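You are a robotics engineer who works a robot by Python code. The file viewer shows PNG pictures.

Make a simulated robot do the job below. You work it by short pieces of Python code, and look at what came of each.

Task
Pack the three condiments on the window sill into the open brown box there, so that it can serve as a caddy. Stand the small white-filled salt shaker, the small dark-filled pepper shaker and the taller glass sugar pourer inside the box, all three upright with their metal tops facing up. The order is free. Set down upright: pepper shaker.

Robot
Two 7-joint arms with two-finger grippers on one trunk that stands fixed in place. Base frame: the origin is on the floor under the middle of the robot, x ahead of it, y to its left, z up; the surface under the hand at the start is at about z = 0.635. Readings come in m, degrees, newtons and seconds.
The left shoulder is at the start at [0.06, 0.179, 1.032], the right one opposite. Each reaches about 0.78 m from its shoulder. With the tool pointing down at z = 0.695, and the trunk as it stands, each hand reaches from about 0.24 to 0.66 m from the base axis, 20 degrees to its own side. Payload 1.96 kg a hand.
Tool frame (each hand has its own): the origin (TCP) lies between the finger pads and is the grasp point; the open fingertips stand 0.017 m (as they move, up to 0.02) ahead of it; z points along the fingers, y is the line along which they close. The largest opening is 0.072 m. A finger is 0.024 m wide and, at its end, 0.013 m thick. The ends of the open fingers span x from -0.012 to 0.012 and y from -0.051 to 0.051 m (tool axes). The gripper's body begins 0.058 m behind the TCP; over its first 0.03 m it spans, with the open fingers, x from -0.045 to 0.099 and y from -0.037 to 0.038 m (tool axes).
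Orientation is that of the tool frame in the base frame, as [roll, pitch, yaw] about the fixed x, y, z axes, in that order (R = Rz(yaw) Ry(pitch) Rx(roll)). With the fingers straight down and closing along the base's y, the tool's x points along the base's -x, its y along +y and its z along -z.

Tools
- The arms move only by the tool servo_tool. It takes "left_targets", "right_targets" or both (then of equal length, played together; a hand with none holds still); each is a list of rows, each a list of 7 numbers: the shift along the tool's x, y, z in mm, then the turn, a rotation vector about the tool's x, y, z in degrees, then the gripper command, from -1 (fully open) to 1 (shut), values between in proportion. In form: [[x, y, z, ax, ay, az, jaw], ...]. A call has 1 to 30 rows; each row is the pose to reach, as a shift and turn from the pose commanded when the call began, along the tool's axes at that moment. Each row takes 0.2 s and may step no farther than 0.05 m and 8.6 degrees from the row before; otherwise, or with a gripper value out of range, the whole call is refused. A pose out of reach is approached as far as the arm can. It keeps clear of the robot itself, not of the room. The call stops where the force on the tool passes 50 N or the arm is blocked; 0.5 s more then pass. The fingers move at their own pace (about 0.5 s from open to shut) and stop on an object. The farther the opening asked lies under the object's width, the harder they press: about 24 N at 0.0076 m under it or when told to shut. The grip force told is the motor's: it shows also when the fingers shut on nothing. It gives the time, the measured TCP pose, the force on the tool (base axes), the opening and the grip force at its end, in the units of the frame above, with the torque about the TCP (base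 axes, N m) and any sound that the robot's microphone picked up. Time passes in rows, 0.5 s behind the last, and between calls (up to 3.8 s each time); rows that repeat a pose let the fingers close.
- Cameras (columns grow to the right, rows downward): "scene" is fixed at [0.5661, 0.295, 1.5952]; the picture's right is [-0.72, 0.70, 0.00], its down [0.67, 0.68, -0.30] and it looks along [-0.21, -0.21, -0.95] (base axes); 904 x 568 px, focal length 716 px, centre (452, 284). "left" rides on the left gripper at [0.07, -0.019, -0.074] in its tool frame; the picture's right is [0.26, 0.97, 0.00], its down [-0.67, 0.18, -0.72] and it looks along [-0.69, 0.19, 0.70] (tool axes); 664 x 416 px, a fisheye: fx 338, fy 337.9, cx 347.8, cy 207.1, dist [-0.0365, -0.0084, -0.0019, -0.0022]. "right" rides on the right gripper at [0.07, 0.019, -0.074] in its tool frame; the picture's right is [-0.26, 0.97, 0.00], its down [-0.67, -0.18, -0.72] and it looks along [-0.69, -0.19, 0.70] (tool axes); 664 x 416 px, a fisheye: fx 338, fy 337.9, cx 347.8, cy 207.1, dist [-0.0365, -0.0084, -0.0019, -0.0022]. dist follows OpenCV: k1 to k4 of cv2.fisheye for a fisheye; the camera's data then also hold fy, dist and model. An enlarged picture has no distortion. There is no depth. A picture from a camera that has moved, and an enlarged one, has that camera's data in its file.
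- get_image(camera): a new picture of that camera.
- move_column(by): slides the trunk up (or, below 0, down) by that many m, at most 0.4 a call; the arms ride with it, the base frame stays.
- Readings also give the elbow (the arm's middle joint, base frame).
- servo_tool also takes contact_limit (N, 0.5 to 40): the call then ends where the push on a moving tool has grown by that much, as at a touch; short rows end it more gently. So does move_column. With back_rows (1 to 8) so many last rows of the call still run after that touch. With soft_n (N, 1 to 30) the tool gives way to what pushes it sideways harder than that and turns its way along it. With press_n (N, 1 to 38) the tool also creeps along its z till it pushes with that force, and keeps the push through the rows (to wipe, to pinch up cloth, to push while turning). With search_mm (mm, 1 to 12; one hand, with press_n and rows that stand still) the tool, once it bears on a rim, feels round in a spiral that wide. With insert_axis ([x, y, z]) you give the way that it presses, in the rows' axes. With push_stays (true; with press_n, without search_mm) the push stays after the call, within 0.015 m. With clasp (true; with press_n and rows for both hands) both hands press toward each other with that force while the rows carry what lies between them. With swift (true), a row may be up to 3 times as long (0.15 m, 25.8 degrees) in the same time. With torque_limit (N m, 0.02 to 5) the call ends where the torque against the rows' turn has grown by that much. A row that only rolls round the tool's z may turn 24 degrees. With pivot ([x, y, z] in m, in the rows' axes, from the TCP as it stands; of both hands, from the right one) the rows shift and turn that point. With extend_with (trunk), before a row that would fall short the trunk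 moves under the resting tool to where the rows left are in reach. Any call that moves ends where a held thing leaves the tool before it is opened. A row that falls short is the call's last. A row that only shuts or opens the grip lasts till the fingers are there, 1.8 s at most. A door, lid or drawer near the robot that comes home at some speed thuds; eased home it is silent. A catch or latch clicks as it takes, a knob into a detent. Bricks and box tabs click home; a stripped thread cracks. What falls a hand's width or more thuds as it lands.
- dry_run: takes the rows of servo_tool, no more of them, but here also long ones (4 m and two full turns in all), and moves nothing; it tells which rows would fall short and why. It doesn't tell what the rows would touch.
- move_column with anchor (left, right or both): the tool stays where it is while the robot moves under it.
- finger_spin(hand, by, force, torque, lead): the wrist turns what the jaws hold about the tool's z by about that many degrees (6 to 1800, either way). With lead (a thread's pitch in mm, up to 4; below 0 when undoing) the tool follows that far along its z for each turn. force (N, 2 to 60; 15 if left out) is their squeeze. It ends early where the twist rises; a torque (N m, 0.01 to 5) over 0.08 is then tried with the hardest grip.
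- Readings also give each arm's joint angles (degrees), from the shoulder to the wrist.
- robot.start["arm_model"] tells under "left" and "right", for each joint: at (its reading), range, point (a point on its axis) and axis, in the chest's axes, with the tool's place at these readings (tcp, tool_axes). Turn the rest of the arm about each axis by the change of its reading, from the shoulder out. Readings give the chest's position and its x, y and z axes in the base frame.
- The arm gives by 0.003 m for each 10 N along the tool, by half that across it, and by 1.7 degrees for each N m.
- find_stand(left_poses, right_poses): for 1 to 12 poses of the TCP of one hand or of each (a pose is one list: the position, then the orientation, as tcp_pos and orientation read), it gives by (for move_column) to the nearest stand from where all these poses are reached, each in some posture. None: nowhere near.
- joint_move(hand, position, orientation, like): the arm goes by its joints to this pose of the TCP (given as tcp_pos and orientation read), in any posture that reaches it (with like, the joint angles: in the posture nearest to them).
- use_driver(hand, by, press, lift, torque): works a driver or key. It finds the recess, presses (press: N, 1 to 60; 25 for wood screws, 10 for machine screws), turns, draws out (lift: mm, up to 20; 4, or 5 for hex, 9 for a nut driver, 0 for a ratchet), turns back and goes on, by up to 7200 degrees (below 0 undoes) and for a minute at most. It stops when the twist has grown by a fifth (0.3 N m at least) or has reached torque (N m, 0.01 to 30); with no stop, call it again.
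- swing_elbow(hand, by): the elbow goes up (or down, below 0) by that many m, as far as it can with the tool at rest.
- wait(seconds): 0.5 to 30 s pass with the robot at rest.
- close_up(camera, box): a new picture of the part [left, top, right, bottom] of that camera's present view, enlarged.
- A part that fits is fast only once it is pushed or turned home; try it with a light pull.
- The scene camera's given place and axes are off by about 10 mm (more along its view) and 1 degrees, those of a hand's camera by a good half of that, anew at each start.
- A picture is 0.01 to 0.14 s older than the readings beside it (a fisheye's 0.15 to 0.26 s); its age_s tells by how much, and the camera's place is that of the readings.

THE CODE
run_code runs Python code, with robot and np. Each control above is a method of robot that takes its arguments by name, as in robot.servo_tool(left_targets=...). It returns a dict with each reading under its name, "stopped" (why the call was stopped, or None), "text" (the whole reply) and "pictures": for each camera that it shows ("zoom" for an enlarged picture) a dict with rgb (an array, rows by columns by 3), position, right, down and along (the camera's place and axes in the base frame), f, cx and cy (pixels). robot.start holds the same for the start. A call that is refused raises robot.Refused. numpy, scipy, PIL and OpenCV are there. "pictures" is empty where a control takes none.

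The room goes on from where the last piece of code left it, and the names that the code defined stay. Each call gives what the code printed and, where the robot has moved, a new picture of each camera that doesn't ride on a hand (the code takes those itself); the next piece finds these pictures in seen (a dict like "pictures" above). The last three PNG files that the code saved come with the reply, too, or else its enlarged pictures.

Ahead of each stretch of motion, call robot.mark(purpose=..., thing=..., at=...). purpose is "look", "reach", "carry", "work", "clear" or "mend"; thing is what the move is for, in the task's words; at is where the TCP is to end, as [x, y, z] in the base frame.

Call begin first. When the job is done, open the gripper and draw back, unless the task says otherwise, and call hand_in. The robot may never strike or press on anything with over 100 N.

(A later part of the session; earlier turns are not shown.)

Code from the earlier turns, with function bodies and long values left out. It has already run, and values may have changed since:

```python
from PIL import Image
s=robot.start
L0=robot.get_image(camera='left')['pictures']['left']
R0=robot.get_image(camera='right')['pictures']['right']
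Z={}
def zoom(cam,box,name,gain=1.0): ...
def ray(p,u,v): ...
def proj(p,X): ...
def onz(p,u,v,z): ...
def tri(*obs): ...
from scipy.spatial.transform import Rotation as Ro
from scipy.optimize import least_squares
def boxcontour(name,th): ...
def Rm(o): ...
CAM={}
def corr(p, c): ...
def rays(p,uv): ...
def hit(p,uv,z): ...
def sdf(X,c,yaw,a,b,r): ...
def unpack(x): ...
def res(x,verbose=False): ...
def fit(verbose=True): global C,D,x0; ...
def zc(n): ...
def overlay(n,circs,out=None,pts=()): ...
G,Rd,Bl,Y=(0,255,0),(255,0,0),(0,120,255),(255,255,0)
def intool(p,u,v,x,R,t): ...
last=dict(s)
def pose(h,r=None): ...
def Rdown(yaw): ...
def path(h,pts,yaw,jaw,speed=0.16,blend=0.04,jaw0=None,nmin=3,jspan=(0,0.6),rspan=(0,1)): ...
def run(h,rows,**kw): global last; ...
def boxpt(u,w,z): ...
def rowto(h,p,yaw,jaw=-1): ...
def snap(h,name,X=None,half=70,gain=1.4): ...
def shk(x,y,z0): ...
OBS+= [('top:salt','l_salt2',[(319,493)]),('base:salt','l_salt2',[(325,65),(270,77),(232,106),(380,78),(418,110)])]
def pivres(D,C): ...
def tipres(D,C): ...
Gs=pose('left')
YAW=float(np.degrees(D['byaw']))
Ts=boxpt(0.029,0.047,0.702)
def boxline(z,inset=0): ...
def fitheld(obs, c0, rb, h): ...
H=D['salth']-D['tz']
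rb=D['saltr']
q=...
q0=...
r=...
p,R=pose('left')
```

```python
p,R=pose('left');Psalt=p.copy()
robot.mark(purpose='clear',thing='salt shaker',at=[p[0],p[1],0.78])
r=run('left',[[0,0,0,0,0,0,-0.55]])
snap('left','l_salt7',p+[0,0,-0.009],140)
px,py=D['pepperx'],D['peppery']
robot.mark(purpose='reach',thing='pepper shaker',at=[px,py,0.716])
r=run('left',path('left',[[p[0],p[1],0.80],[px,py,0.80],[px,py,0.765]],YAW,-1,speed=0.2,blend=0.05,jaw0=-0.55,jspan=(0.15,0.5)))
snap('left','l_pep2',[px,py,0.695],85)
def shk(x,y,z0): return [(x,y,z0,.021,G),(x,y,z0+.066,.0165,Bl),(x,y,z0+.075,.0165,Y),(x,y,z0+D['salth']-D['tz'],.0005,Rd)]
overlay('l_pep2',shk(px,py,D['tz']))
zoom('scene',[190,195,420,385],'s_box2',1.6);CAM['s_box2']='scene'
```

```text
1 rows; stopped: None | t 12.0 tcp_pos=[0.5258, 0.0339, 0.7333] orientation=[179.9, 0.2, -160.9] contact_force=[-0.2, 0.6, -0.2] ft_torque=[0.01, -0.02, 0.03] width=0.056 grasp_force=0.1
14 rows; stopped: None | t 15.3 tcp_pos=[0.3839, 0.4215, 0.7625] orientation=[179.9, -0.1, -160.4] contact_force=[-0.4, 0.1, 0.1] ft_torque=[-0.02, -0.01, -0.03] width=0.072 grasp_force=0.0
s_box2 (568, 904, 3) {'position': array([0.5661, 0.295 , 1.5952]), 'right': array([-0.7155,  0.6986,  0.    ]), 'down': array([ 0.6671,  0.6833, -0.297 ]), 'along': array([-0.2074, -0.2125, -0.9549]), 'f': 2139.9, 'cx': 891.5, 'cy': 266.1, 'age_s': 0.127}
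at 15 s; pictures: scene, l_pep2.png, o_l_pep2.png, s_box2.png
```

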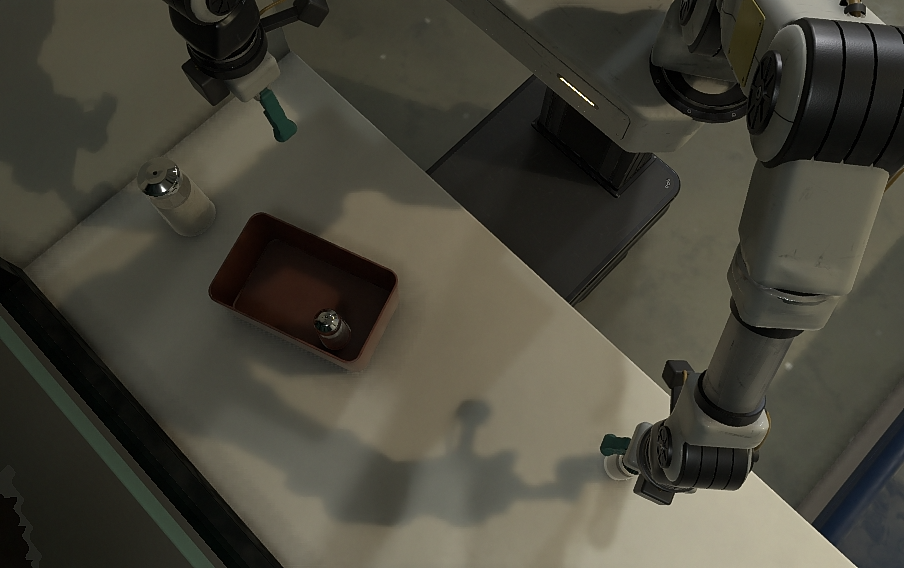

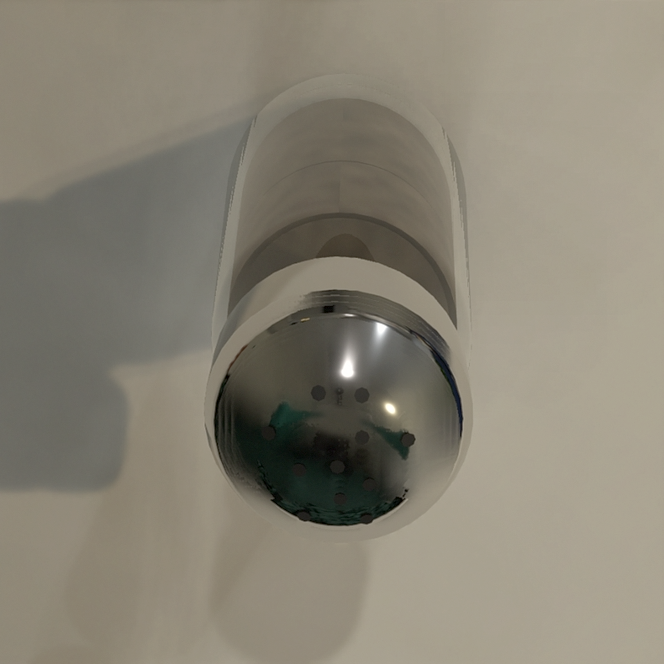

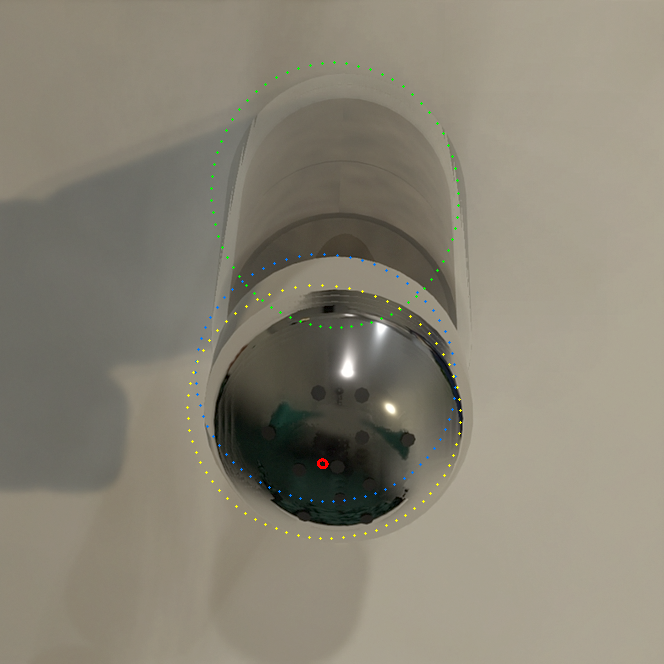

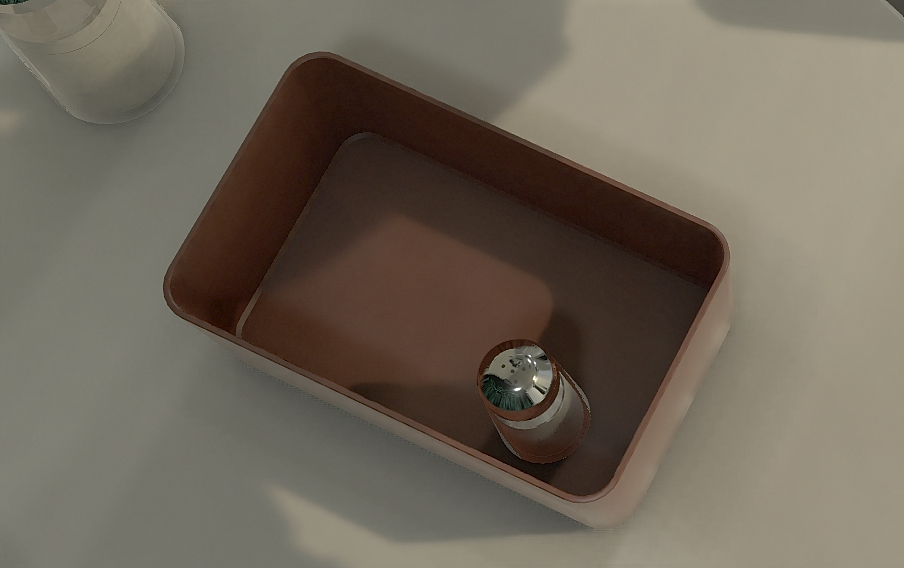

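```python
OBS+= [('top:pepper','l_pep2',[(337,466)]),('base:pepper','l_pep2',[(340,73),(295,84),(262,110),(400,84),(440,117)])]
fit(False)
p,R=pose('left');print(R.T@(Z['l_pep2']['position']-p))
print(last['left_joint angles'],last['chest position'])
def fk(h,r):
    m=s['arm_model'][h];q=np.array(r[h+'_joint angles'])-m['at'];T=np.array(m['tcp']);A=np.array(m['tool_axes']).T
    for i in range(6,-1,-1):
        Rr=Ro.from_rotvec(np.array(m['axis'][i])*np.radians(q[i])).as_matrix();c=np.array(m['point'][i]);T=c+Rr@(T-c);A=Rr@A
    B=np.array(r['chest axes']).T
    return np.array(r['chest position'])+B@T,Ro.from_matrix(B@A).as_euler('xyz',degrees=True)
print(fk('left',last),fk('left',s))
def crop(n,box,k,out,gain=1.8):
    im=np.clip((Z[n]['rgb']/255.)**(1/gain)*255,0,255).astype(np.uint8)
    im=Image.fromarray(im).crop(box);im.resize((im.width*k,im.height*k),Image.LANCZOS).save(out)
crop('l_salt3',(100,190,540,560),2,'a.png')
zoom('right',[240,130,310,205],'r_sug2',1.8);CAM['r_sug2']='right'
zoom('scene',[130,150,200,215],'s_sug2',1.8);CAM['s_sug2']='scene'
```

```text
bx 0.5143 +- 0.001
by -0.0209 +- 0.0006
byaw 0.3396 +- 0.0029
ba 0.0656 +- 0.0002
bb 0.1068 +- 0.0003
br 0.0172 +- 0.001
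bz 0.7178 +- 0.0019
taper 0.0026 +- 0.0005
tz 0.6361 +- 0.002
saltx 0.5401 +- 0.001
salty 0.2147 +- 0.0007
salth 0.721 +- 0.0019
saltr 0.0213 +- 0.0003
pepperx 0.3841 +- 0.001
peppery 0.4193 +- 0.0008
pepperh 0.7209 +- 0.0019
pepperr 0.021 +- 0.0004
sugarx 0.5495 +- 0.0013
sugary -0.2435 +- 0.0011
sugarh 0.7677 +- 0.0021
sugarr 0.0344 +- 0.0006
px 0.0073 +- 0.0027
py 0.0255 +- 0.0011
pz -0.0468 +- 0.0021
scene [-6.7478  2.3014  8.8598] [-0.5711  0.679   1.0183]
left [0.9889 0.8569 6.4155] [0.1546 0.3118 0.2114]
right [ 1.087  -0.6377 -9.409 ] [-0.268  -0.2022  0.1464]
[ 0.0693 -0.0188 -0.0743]
[33.2, 43.9, -4.1, 104.9, 5.3, 31.4, -21.1] [0.001, 0.0016, 1.031]
(array([0.3828, 0.4214, 0.7645]), array([ 179.9562,   -0.038 , -160.3999])) (array([0.4398, 0.2184, 0.879 ]), array([179.9838,   0.0085, 179.9502]))
r_sug2 (664, 664, 3) {'position': array([ 0.3607, -0.1077,  1.0108]), 'right': array([ 0.2619,  0.9651, -0.0023]), 'down': array([ 0.6757, -0.1816,  0.7145]), 'along': array([ 0.6891, -0.1888, -0.6997]), 'f': 2477.0, 'cx': 890.2, 'cy': 639.5, 'age_s': 0.226}
s_sug2 (568, 904, 3) {'position': array([0.5661, 0.295 , 1.5952]), 'right': array([-0.7155,  0.6986,  0.    ]), 'down': array([ 0.6671,  0.6833, -0.297 ]), 'along': array([-0.2074, -0.2125, -0.9549]), 'f': 6255.2, 'cx': 2959.9, 'cy': 1171.0, 'age_s': 0.127}
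at 15 s; pictures: a.png, r_sug2.png, s_sug2.png
```

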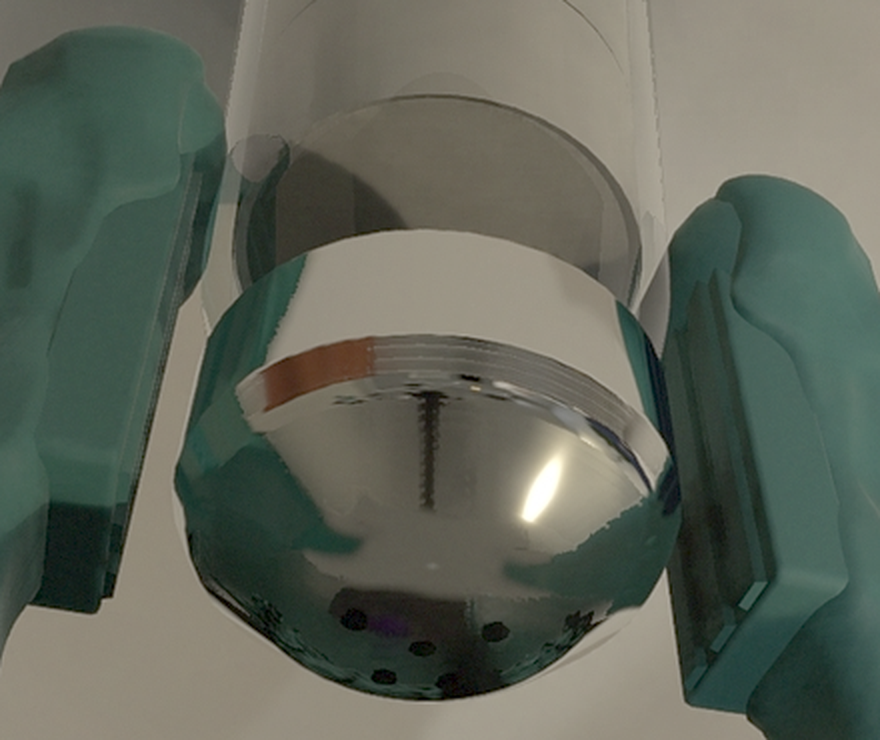

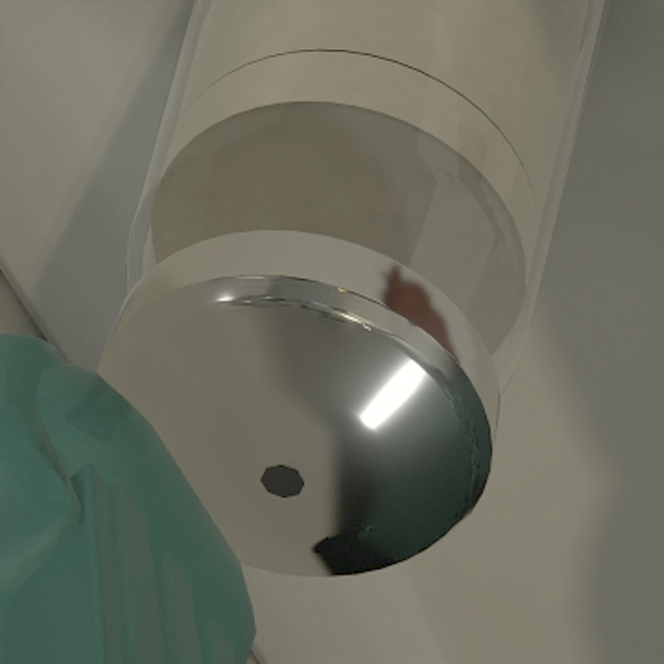

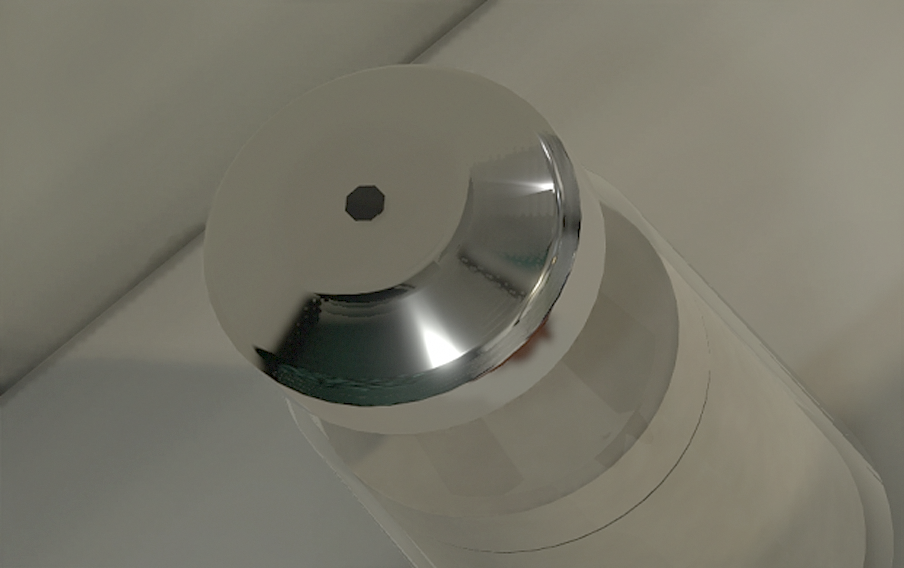

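```python
def camtool(h,n):
    # the camera in the tool frame, from the start's pictures
    p,R=pose(h,s);P=dict(Z[n]);B={'left':L0,'right':R0}[h]
    P['position']=R.T@(B['position']-p)
    for k in('right','down','along'):P[k]=R.T@B[k]
    return corr(P,C[h])
def pad(h,n,bn,bf,fn):
    P=camtool(h,n);o,d=rays(P,np.array([bn,bf,fn],float))
    f=lambda x:np.r_[np.cross(np.array([x[0],x[1],x[2]])-o,d[0]),np.cross(np.array([-x[0],x[1],x[2]])-o,d[1])]
    x=least_squares(f,[.006,.02,-.02]).x;F=o+d[2]*(x[0]-o[0])/d[2][0]
    print(n,'back',x,'front',F,'angle',np.degrees(np.arctan2(abs(F[1])-abs(x[1]),F[2]-x[2])))
pad('left','l_salt3',(482,482),(444,538),(459,326))
pad('left','l_salt4',(482,487),(442,543),(451,328))
pad('left','l_fing',(495,308),(468,340),(501,235))
def prof(n,c,z0,uvs):
    o,d=rays(zc(n),np.array(uvs,float)+.5)
    for dd,uv in zip(d,uvs):
        t=((c-o[:2])@dd[:2])/(dd[:2]@dd[:2]);X=o+t*dd;print(n,uv,'r %.4f z %.4f'%(np.linalg.norm(X[:2]-c),X[2]-z0))
q0=fitheld([('l_salt3',0,rb,[(325,73),(280,84),(246,110),(372,86),(405,118)]),('l_salt3',H,None,[(311,514)]),('l_salt3',.066,.0165,[(320,305),(255,316),(385,322)])],Gs[0]-[0,0,.06],rb,H)
prof('l_salt3',Gs[0][:2],q0[2],[(222,190),(425,190),(213,255),(430,255),(201,332),(432,310),(205,356),(195,395),(187,430),(440,435)])
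prof('r_sug2',np.array([D['sugarx'],D['sugary']]),D['tz'],[(193,0),(606,0),(160,122),(567,200),(128,250),(533,340),(128,290),(500,395),(108,350),(497,425)])
prof('s_sug2',np.array([D['sugarx'],D['sugary']]),D['tz'],[(413,566),(300,432),(285,398),(620,192),(580,168),(750,332),(880,475)])
# cap circles of the sugar pourer
def circfit(obs,c):
    def f(x):
        return np.concatenate([np.linalg.norm(hit(zc(n),np.array(uv,float)+.5,x[1])[:,:2]-c,axis=1)-x[0] for n,uv in obs])*1000
    q=least_squares(f,[.026,.75]);print('r,z',q.x[0],q.x[1]-D['tz'],np.sqrt(np.mean(q.fun**2)))
c=np.array([D['sugarx'],D['sugary']])
circfit([('s_sug2',[(605,240),(590,315),(540,380),(470,422),(390,434),(320,418)]),('r_sug2',[(270,230),(200,239),(150,270),(380,254),(460,318),(495,385)])],c)
circfit([('s_sug2',[(580,210),(565,285),(515,352),(450,392),(370,406),(300,390),(205,260),(230,170),(300,97),(410,64),(500,90)]),('r_sug2',[(255,275),(360,296),(440,350),(490,435),(470,520),(400,565),(330,576),(260,569)])],c)
```

```text
l_salt3 back [ 0.0064  0.0192 -0.018 ] front [0.0064 0.0206 0.0126] angle 2.5383370181775398
l_salt4 back [ 0.0066  0.0183 -0.0182] front [0.0066 0.0183 0.0126] angle -0.014892793665059967
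l_fing back [ 0.007   0.0284 -0.0174] front [0.007  0.0373 0.0098] angle 18.10161255817417
bottom [0.5404 0.2143 0.6386] tilt [ 1.5104 -0.7617] rms 0.1808815583476017
l_salt3 (222, 190) r 0.0185 z 0.0136
l_salt3 (425, 190) r 0.0213 z 0.0144
l_salt3 (213, 255) r 0.0176 z 0.0346
l_salt3 (430, 255) r 0.0199 z 0.0348
l_salt3 (201, 332) r 0.0170 z 0.0541
l_salt3 (432, 310) r 0.0186 z 0.0487
l_salt3 (205, 356) r 0.0158 z 0.0587
l_salt3 (195, 395) r 0.0162 z 0.0666
l_salt3 (187, 430) r 0.0163 z 0.0730
l_salt3 (440, 435) r 0.0169 z 0.0733
r_sug2 (193, 0) r 0.0329 z 0.0372
r_sug2 (606, 0) r 0.0319 z 0.0007
r_sug2 (160, 122) r 0.0313 z 0.0694
r_sug2 (567, 200) r 0.0306 z 0.0595
r_sug2 (128, 250) r 0.0295 z 0.0993
r_sug2 (533, 340) r 0.0289 z 0.0945
r_sug2 (128, 290) r 0.0277 z 0.1071
r_sug2 (500, 395) r 0.0256 z 0.1075
r_sug2 (108, 350) r 0.0276 z 0.1201
r_sug2 (497, 425) r 0.0259 z 0.1140
s_sug2 (413, 566) r 0.0312 z 0.0508
s_sug2 (300, 432) r 0.0289 z 0.0984
s_sug2 (285, 398) r 0.0270 z 0.1074
s_sug2 (620, 192) r 0.0289 z 0.0968
s_sug2 (580, 168) r 0.0266 z 0.1078
s_sug2 (750, 332) r 0.0310 z 0.0438
s_sug2 (880, 475) r 0.0330 z -0.0160
r,z 0.02707798883198206 0.11294550850879059 0.8862032687023172
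r,z 0.026861564799020854 0.12284569615660268 0.7857124910022552
at 15 s; pictures: none, as the robot has not moved
```

```python
YAW=float(np.degrees(D['byaw']))
px,py=D['pepperx'],D['peppery'];g=[px,py,0.690]
robot.mark(purpose='reach',thing='pepper shaker',at=g)
rows=path('left',[[g[0],g[1],0.74],g],YAW,-1,speed=0.1)
rows+= [rows[-1][:6]+[1.0]]
r=run('left',rows)
Gp=pose('left')
def hz(h,name,box=[200,20,490,310],gain=1.4):
    z=robot.close_up(camera=h,box=box)['pictures']['zoom'];Z[name]=z;CAM[name]=h
    Image.fromarray(np.clip((z['rgb']/255.)**(1/gain)*255,0,255).astype(np.uint8)).save(name+'.png')
hz('left','l_pep3')
Tp=boxpt(-0.027,0.047,0.695)
if 0.033<r['left_width']<0.042 and r['left_grasp_force']>15:
    robot.mark(purpose='carry',thing='pepper shaker',at=Tp.tolist())
    r=run('left',path('left',[Gp[0]+[0,0,0.02]],None,1,speed=0.05))
    hz('left','l_pep4')
```

```text
6 rows; stopped: None | t 17.6 tcp_pos=[0.3839, 0.415, 0.6906] orientation=[-179.9, -0.1, -160.3] contact_force=[0.3, -1.1, 1.5] ft_torque=[0.04, 0.0, -0.01] width=0.0376 grasp_force=23.8
4 rows; stopped: None | t 18.8 tcp_pos=[0.3828, 0.4149, 0.7118] orientation=[-179.9, -0.1, -160.3] contact_force=[-0.6, 0.0, -1.1] ft_torque=[0.0, -0.01, -0.04] width=0.0376 grasp_force=23.4
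at 19 s; pictures: scene, l_pep3.png, l_pep4.png
```

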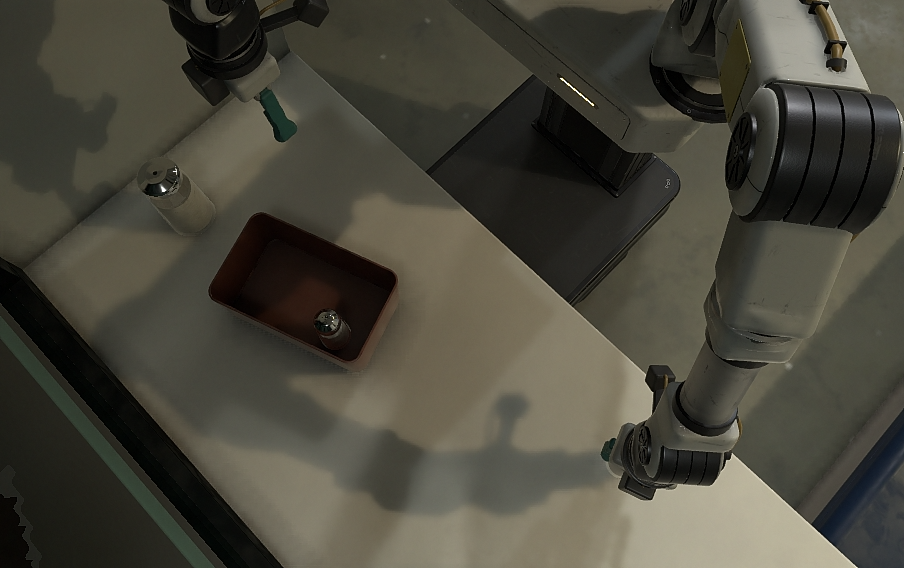

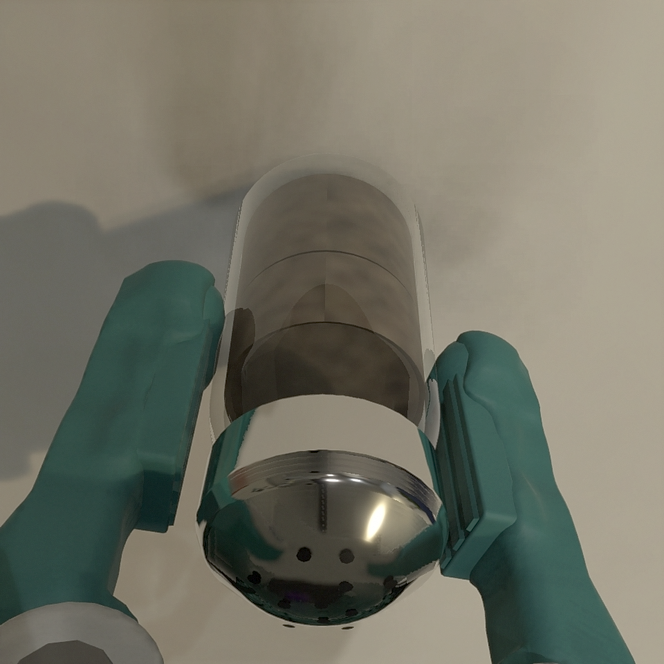

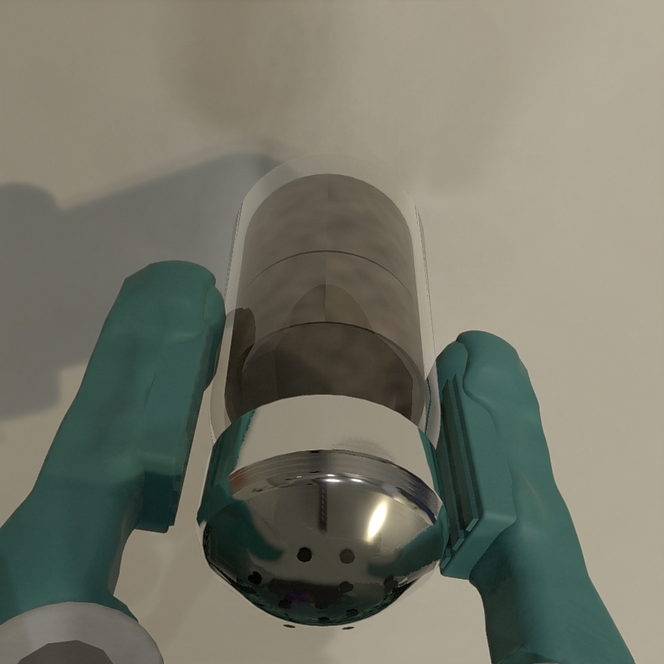

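```python
AIM={}
def path(h,pts,yaw,jaw,speed=0.16,blend=0.04,jaw0=None,nmin=3,jspan=(0,0.6),p0=None,ramp=3.2,n=None):
    pm,R0_=pose(h);p0=pm if p0 is None else np.array(p0)
    W=[p0]+[np.array(p,float) for p in pts];Q=[W[0]]
    for i in range(1,len(W)-1):
        a,b,c=W[i-1],W[i],W[i+1]
        la,lc=np.linalg.norm(a-b),np.linalg.norm(c-b)
        A=b+(a-b)/la*min(blend,la*(.5 if i>1 else .8));B=b+(c-b)/lc*min(blend,lc*(.5 if i<len(W)-2 else .8))
        for t in np.linspace(0,1,15): Q.append((1-t)**2*A+2*t*(1-t)*b+t*t*B)
    Q.append(W[-1]);Q=np.array(Q)
    S=np.r_[0,np.cumsum(np.linalg.norm(np.diff(Q,axis=0),axis=1))]
    rv=np.zeros(3) if yaw is None else Ro.from_matrix(R0_.T@Rdown(yaw)).as_rotvec(degrees=True)
    n=n or int(min(30,max(nmin,np.ceil(S[-1]/speed/0.2)+1,np.ceil(np.linalg.norm(rv)/4.5))))
    k=np.arange(n)+.5;v=np.minimum(1,np.minimum(k,n-k)/ramp);f=np.cumsum(v)/v.sum()
    rows=[]
    for t in f:
        p=np.array([np.interp(t*S[-1],S,Q[:,j]) for j in range(3)])
        j=jaw if jaw0 is None else jaw0+(jaw-jaw0)*np.clip((t-jspan[0])/(jspan[1]-jspan[0]),0,1)
        rows.append([*map(float,R0_.T@(p-p0)*1000),*map(float,rv*t),float(j)])
    AIM[h]=W[-1]
    return rows
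p,_=pose('left')
robot.mark(purpose='carry',thing='pepper shaker',at=Tp.tolist())
r=run('left',path('left',[[p[0],p[1],0.825],[Tp[0],Tp[1],0.825],[Tp[0],Tp[1],0.79]],YAW,1,speed=0.16,blend=0.06))
hz('left','l_pep5')
p,_=pose('left')
snap('right','r_pep5',p+[0,0,-0.04],80,1.7)
overlay('r_pep5',shk(p[0],p[1],p[2]-0.0535)+[(Tp[0],Tp[1],0.642,.021,Rd)],pts=[(boxline(D['bz']),Y)])
snap('left','l_pep5b')
overlay('l_pep5b_full',[(Tp[0],Tp[1],0.642,.021,Rd)]+shk(Psalt[0],Psalt[1],0.642),pts=[(boxline(D['bz']),Y),(boxline(D['tz']+.004,.006),Bl)])
overlay('l_pep5',shk(p[0],p[1],p[2]-0.0535));overlay('r_pep5',shk(p[0],p[1],p[2]-0.0535)+[(Tp[0],Tp[1],0.642,.021,Rd)],pts=[(boxline(D['bz']),Y)])
print(Tp)
```

```text
18 rows; stopped: None | t 22.8 tcp_pos=[0.4712, 0.0133, 0.7911] orientation=[179.9, 0.3, -160.9] contact_force=[0.3, -0.2, -1.4] ft_torque=[-0.02, -0.02, -0.03] width=0.0376 grasp_force=24.1
[0.4731 0.0144 0.695 ]
at 23 s; pictures: scene, o_l_pep5b_full.png, o_l_pep5.png, o_r_pep5.png
```

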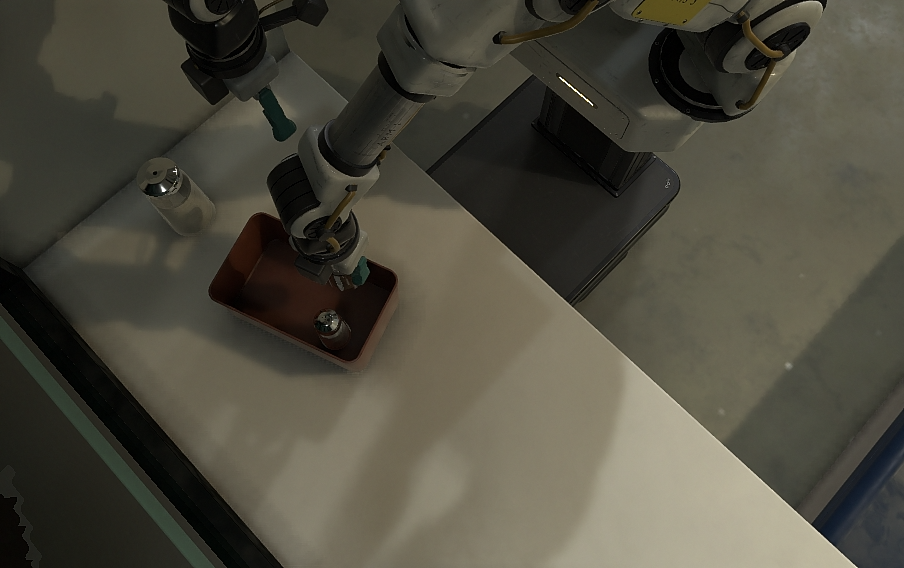

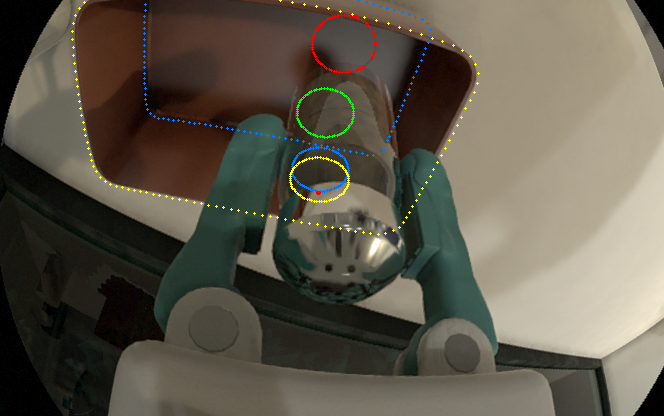

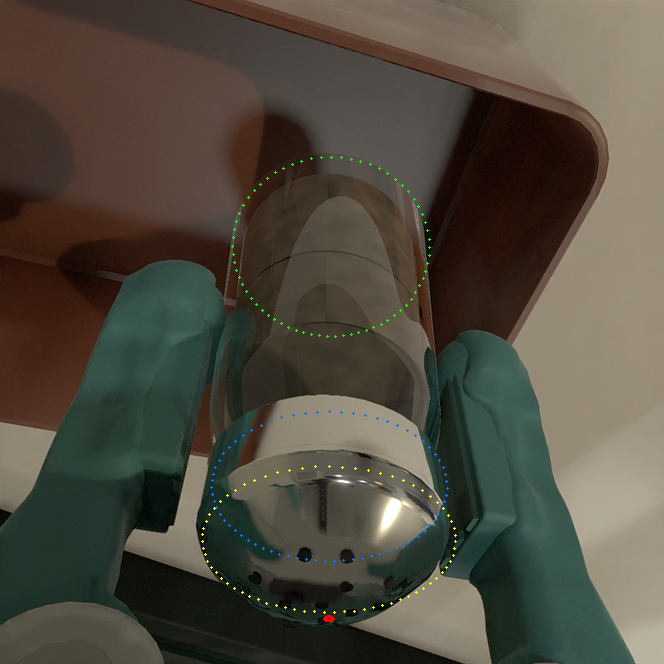

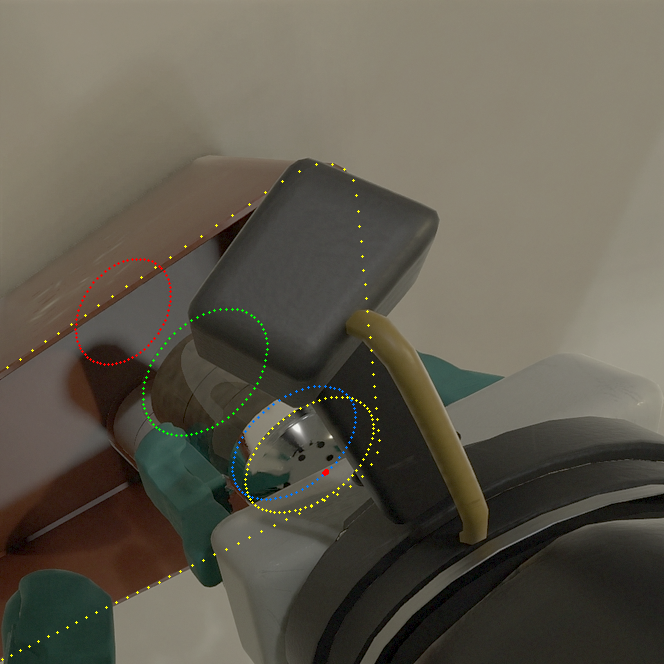

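```python
robot.mark(purpose='carry',thing='pepper shaker',at=Tp.tolist())
pm=pose('left')[0]
r=run('left',path('left',[[Tp[0],Tp[1],0.703]],YAW,1,speed=0.09,p0=(pm+AIM['left'])/2))
if r['stopped'] is None and r['left_width']>0.028:
    p=pose('left')[0]
    r=run('left',path('left',[[p[0],p[1],0.688]],None,1,speed=0.015),contact_limit=2.0)
hz('left','l_pep6')
zoom('scene',[270,220,420,380],'s_box3',1.8);CAM['s_box3']='scene'
```

```text
6 rows; stopped: None | t 24.4 tcp_pos=[0.4722, 0.0146, 0.7033] orientation=[179.9, -0.2, -160.3] contact_force=[-0.5, 0.0, -0.9] ft_torque=[0.0, 0.01, 0.0] width=0.0376 grasp_force=23.9
7 rows; stopped: stopped in row 6 (left hand): the force on the tool changed by as much as was asked; the commanded pose now lies on the row's line, as far along as the tool got | t 26.0 tcp_pos=[0.4726, 0.0131, 0.6921] orientation=[179.9, -0.1, -160.3] contact_force=[0.6, 0.6, 0.0] ft_torque=[0.0, -0.03, -0.03] width=0.0376 grasp_force=24.4
s_box3 (568, 904, 3) {'position': array([0.5661, 0.295 , 1.5952]), 'right': array([-0.7155,  0.6986,  0.    ]), 'down': array([ 0.6671,  0.6833, -0.297 ]), 'along': array([-0.2074, -0.2125, -0.9549]), 'f': 2541.2, 'cx': 831.9, 'cy': 227.2, 'age_s': 0.117}
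at 26 s; pictures: scene, l_pep6.png, s_box3.png
```

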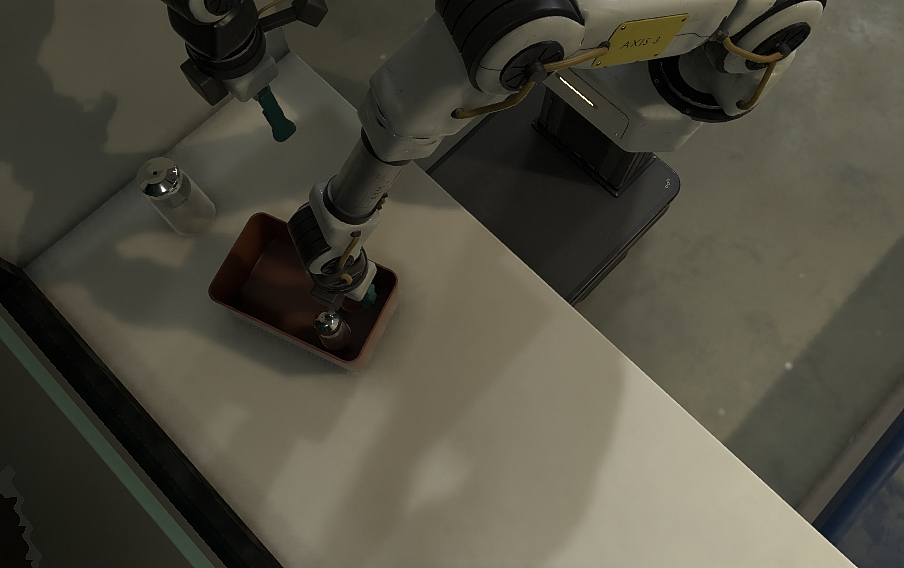

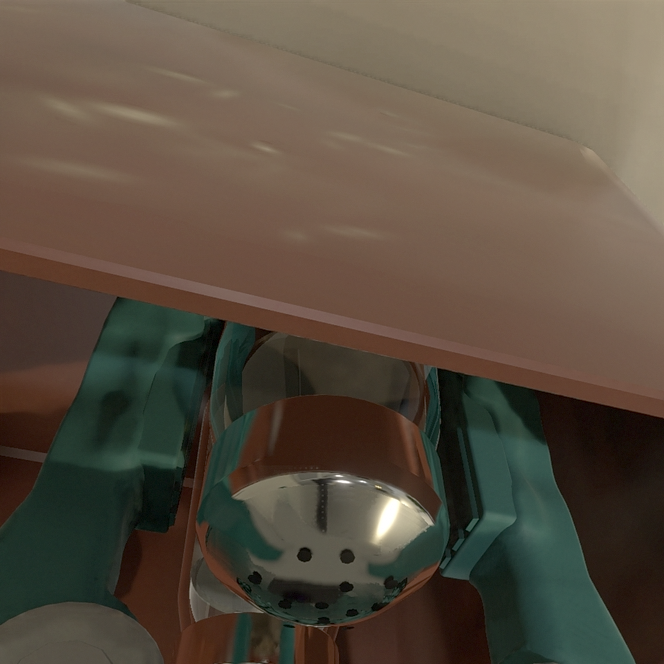

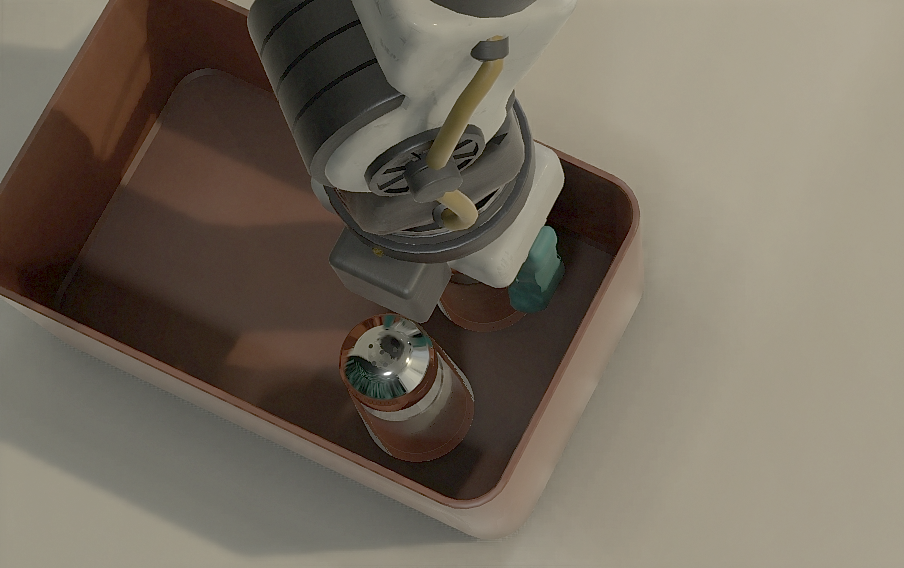

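```python
p,R=pose('left');Ppep=p.copy()
robot.mark(purpose='clear',thing='pepper shaker',at=[0.43,0.21,0.85])
r=run('left',[[0,0,0,0,0,0,-0.55]])
r=run('left',path('left',[[p[0],p[1],0.81],[0.43,0.21,0.85]],None,-0.55,speed=0.18,blend=0.05))
zoom('scene',[190,195,420,385],'s_box4',1.8);CAM['s_box4']='scene'
ux,uy=D['sugarx'],D['sugary']
robot.mark(purpose='reach',thing='sugar pourer',at=[ux,uy,0.754])
rows=path('right',[[ux,uy,0.84],[ux,uy,0.808]],0,-1,speed=0.14,blend=0.04)
print(robot.dry_run(right_targets=rows)['text'])
r=run('right',rows)
def sug(x,y,z0): return [(x,y,z0,D['sugarr'],G),(x,y,z0+.113,.0268,Bl),(x,y,z0+.123,.0268,Y),(x,y,z0+D['sugarh']-D['tz'],.0005,Rd)]
snap('right','r_sug3',[ux,uy,0.73],105,1.7)
overlay('r_sug3',sug(ux,uy,D['tz']));Image.open('s_box4.png').save('s_box4.png')
```

```text
1 rows; stopped: None | t 26.8 tcp_pos=[0.4741, 0.0136, 0.6937] orientation=[179.9, -0.2, -160.3] contact_force=[-0.8, 0.5, 0.4] ft_torque=[0.0, 0.0, -0.02] width=0.0551 grasp_force=0.1
10 rows; stopped: None | t 29.2 tcp_pos=[0.4278, 0.2105, 0.8494] orientation=[180.0, -0.2, -160.4] contact_force=[0.2, 0.3, -0.8] ft_torque=[-0.02, -0.02, -0.04] width=0.0551 grasp_force=0.0
s_box4 (568, 904, 3) {'position': array([0.5661, 0.295 , 1.5952]), 'right': array([-0.7155,  0.6986,  0.    ]), 'down': array([ 0.6671,  0.6833, -0.297 ]), 'along': array([-0.2074, -0.2125, -0.9549]), 'f': 2139.9, 'cx': 891.5, 'cy': 266.1, 'age_s': 0.111}
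every row is in reach
9 rows; stopped: None | t 32.2 tcp_pos=[0.5489, -0.2442, 0.8108] orientation=[179.9, 0.0, -180.0] contact_force=[0.6, 0.4, -0.7] ft_torque=[0.01, 0.0, 0.0] width=0.0719 grasp_force=0.1
at 32 s; pictures: scene, r_sug3.png, o_r_sug3.png, s_box4.png
```

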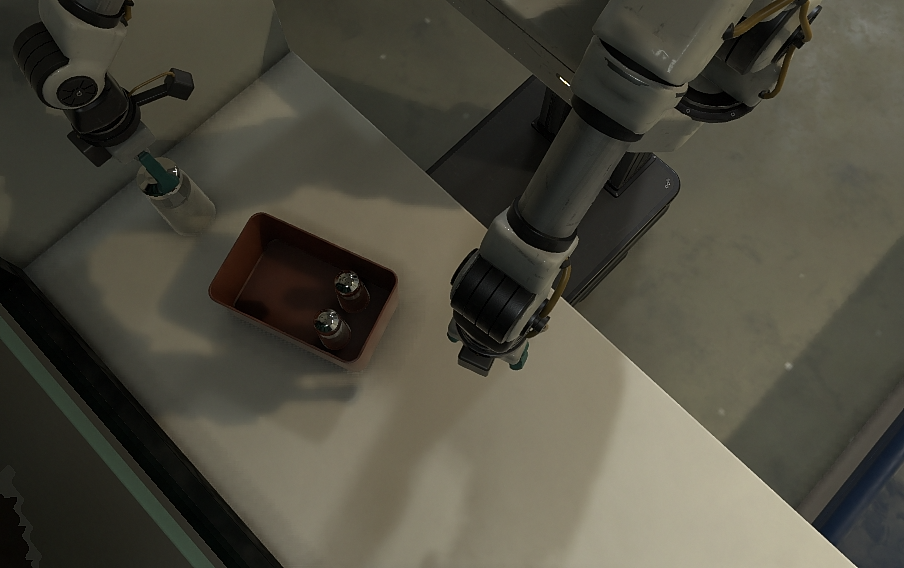

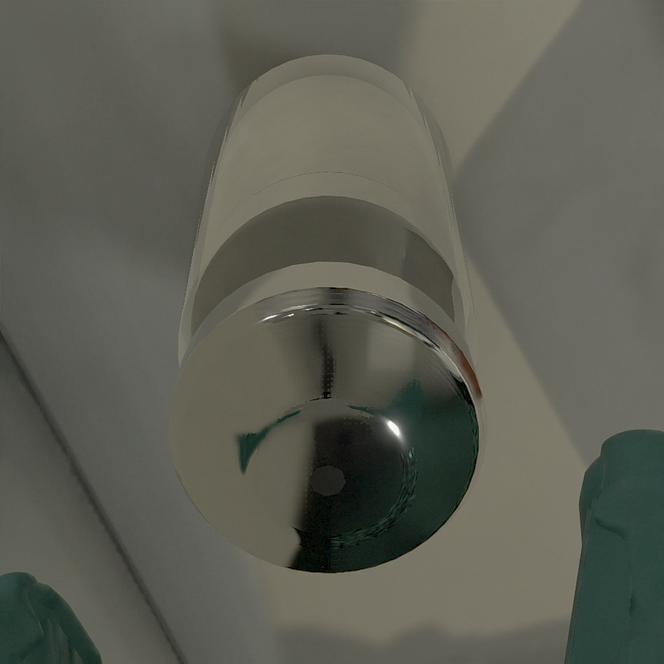

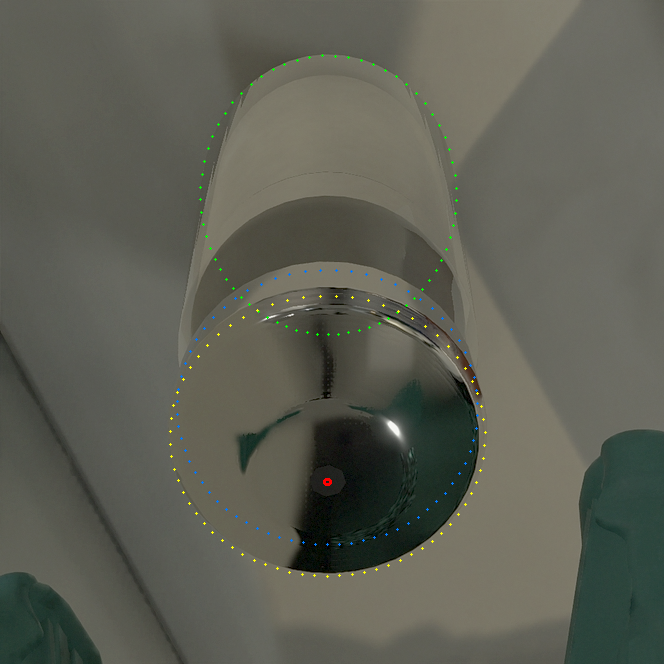

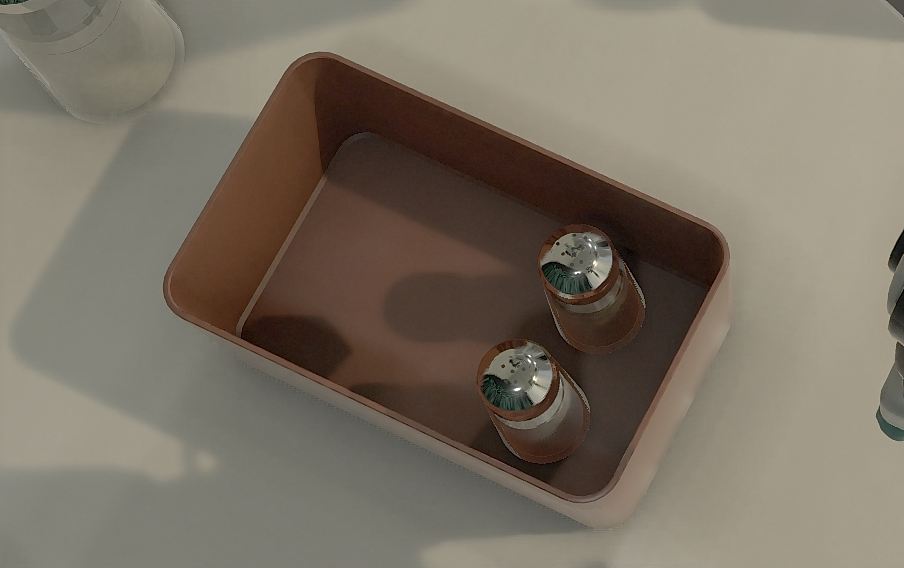

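```python
OBS+= [('top:sugar','r_sug3',[(328,480)]),('base:sugar','r_sug3',[(328,54),(285,62),(250,85),(370,62),(402,81)])]
fit(False)
ux,uy=D['sugarx'],D['sugary'];g=[ux,uy,D['sugarh']-0.016]
print(g,fk('right',last))
pm=pose('right')[0];pe=(pm+fk('right',last)[0]+AIM['right'])/3
robot.mark(purpose='reach',thing='sugar pourer',at=g)
rows=path('right',[g],0,-1,speed=0.07,p0=pe)
rows+= [rows[-1][:6]+[1.0]]
r=run('right',rows)
Gu=pose('right')
RB=[195,10,515,330]
hz('right','r_sug4',RB,1.7)
Tu=boxpt(0,-0.043,g[2]+0.004)
if 0.045<r['right_width']<0.068 and r['right_grasp_force']>15 and np.linalg.norm(r['right_contact_force'])<8:
    robot.mark(purpose='carry',thing='sugar pourer',at=Tu.tolist())
    r=run('right',path('right',[Gu[0]+[0,0,0.015]],None,1,speed=0.04))
    hz('right','r_sug5',RB,1.7)
```

```text
bx 0.5142 +- 0.001
by -0.0209 +- 0.0005
byaw 0.3394 +- 0.0026
ba 0.0656 +- 0.0002
bb 0.1067 +- 0.0003
br 0.0172 +- 0.001
bz 0.7178 +- 0.0019
taper 0.0026 +- 0.0005
tz 0.6362 +- 0.0019
saltx 0.5401 +- 0.001
salty 0.2147 +- 0.0006
salth 0.721 +- 0.0019
saltr 0.0213 +- 0.0003
pepperx 0.3841 +- 0.001
peppery 0.4194 +- 0.0008
pepperh 0.7209 +- 0.0019
pepperr 0.021 +- 0.0004
sugarx 0.5494 +- 0.0012
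sugary -0.2433 +- 0.0008
sugarh 0.7677 +- 0.002
sugarr 0.0343 +- 0.0006
px 0.0073 +- 0.0025
py 0.0255 +- 0.001
pz -0.0468 +- 0.0021
scene [-6.944   2.2089  8.9853] [-0.5788  0.6944  1.026 ]
left [1.004  0.8975 6.4464] [0.1613 0.3101 0.2192]
right [ 1.0562 -0.4421 -9.1878] [-0.2223 -0.1861  0.1525]
[np.float64(0.5494049068337051), np.float64(-0.24331029306488408), np.float64(0.7517293916923582)] (array([ 0.5485, -0.2451,  0.8123]), array([ 179.9482,    0.0717, -179.9614]))
7 rows; stopped: None | t 34.9 tcp_pos=[0.5498, -0.2427, 0.7533] orientation=[179.9, 0.1, 179.9] contact_force=[0.0, -1.6, 2.8] ft_torque=[0.06, 0.02, 0.02] width=0.06 grasp_force=23.7
3 rows; stopped: None | t 36.0 tcp_pos=[0.5487, -0.2426, 0.7662] orientation=[-180.0, 0.0, 179.9] contact_force=[-0.4, 0.3, -4.1] ft_torque=[-0.01, -0.01, 0.0] width=0.06 grasp_force=24.0
at 36 s; pictures: scene, r_sug4.png, r_sug5.png
```

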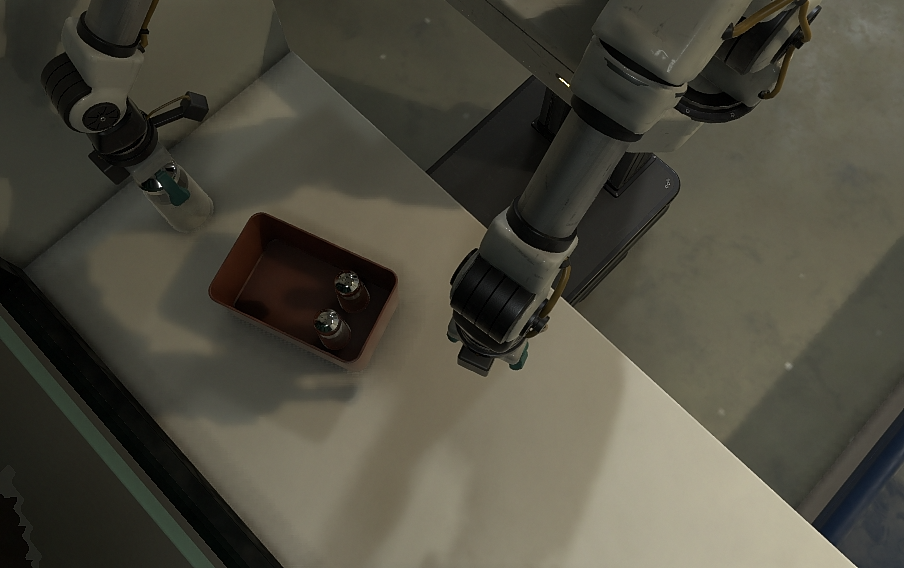

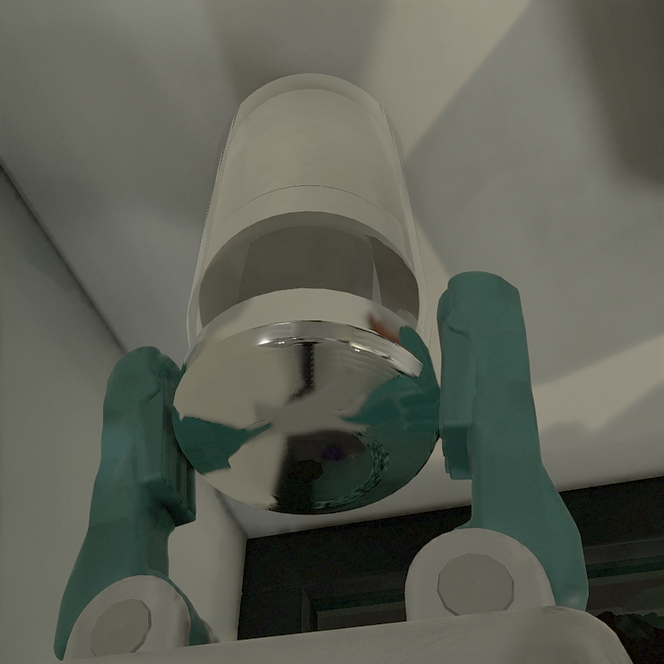

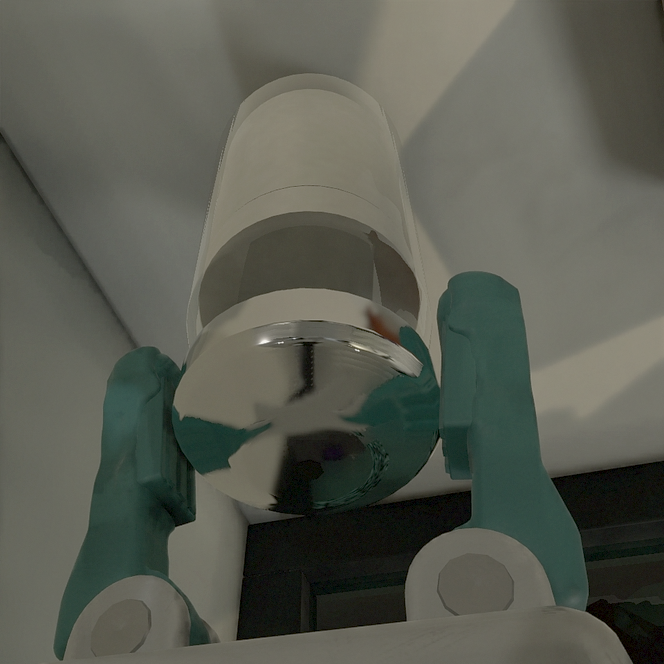

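```python
robot.mark(purpose='carry',thing='sugar pourer',at=Tu.tolist())
rows=path('right',[[0.533,-0.235,0.862],[Tu[0],Tu[1],0.862],[Tu[0],Tu[1],0.843]],0,1,speed=0.11,blend=0.04)
t=robot.dry_run(right_targets=rows)['text'];print(t,Tu)
if 'every row is in reach' in t:
    r=run('right',rows)
    hz('right','r_sug6',RB,1.7)
    p,_=pose('right')
    snap('right','r_sug6b',gain=1.7)
    overlay('r_sug6b_full',[(Tu[0],Tu[1],0.641,.034,Rd)],pts=[(boxline(D['bz']),Y),(boxline(D['tz']+.004,.006),Bl)])
    zoom('scene',[170,175,420,385],'s_box5',1.8);CAM['s_box5']='scene'
    overlay('s_box5',sug(p[0],p[1],p[2]-.116)+[(Tu[0],Tu[1],0.641,.034,Rd)])
    Image.open('r_sug6.png').save('r_sug6.png');Image.open('o_r_sug6b_full.png').save('o_r_sug6b_full.png')
```

```text
every row is in reach [ 0.5285 -0.0614  0.7557]
14 rows; stopped: None | t 39.1 tcp_pos=[0.5291, -0.0612, 0.8396] orientation=[-179.8, 0.0, -179.9] contact_force=[0.2, 0.7, -4.4] ft_torque=[0.01, 0.01, 0.04] width=0.06 grasp_force=23.8
s_box5 (568, 904, 3) {'position': array([0.5661, 0.295 , 1.5952]), 'right': array([-0.7155,  0.6986,  0.    ]), 'down': array([ 0.6671,  0.6833, -0.297 ]), 'along': array([-0.2074, -0.2125, -0.9549]), 'f': 1936.1, 'cx': 876.6, 'cy': 294.8, 'age_s': 0.107}
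at 39 s; pictures: scene, o_s_box5.png, r_sug6.png, o_r_sug6b_full.png
```

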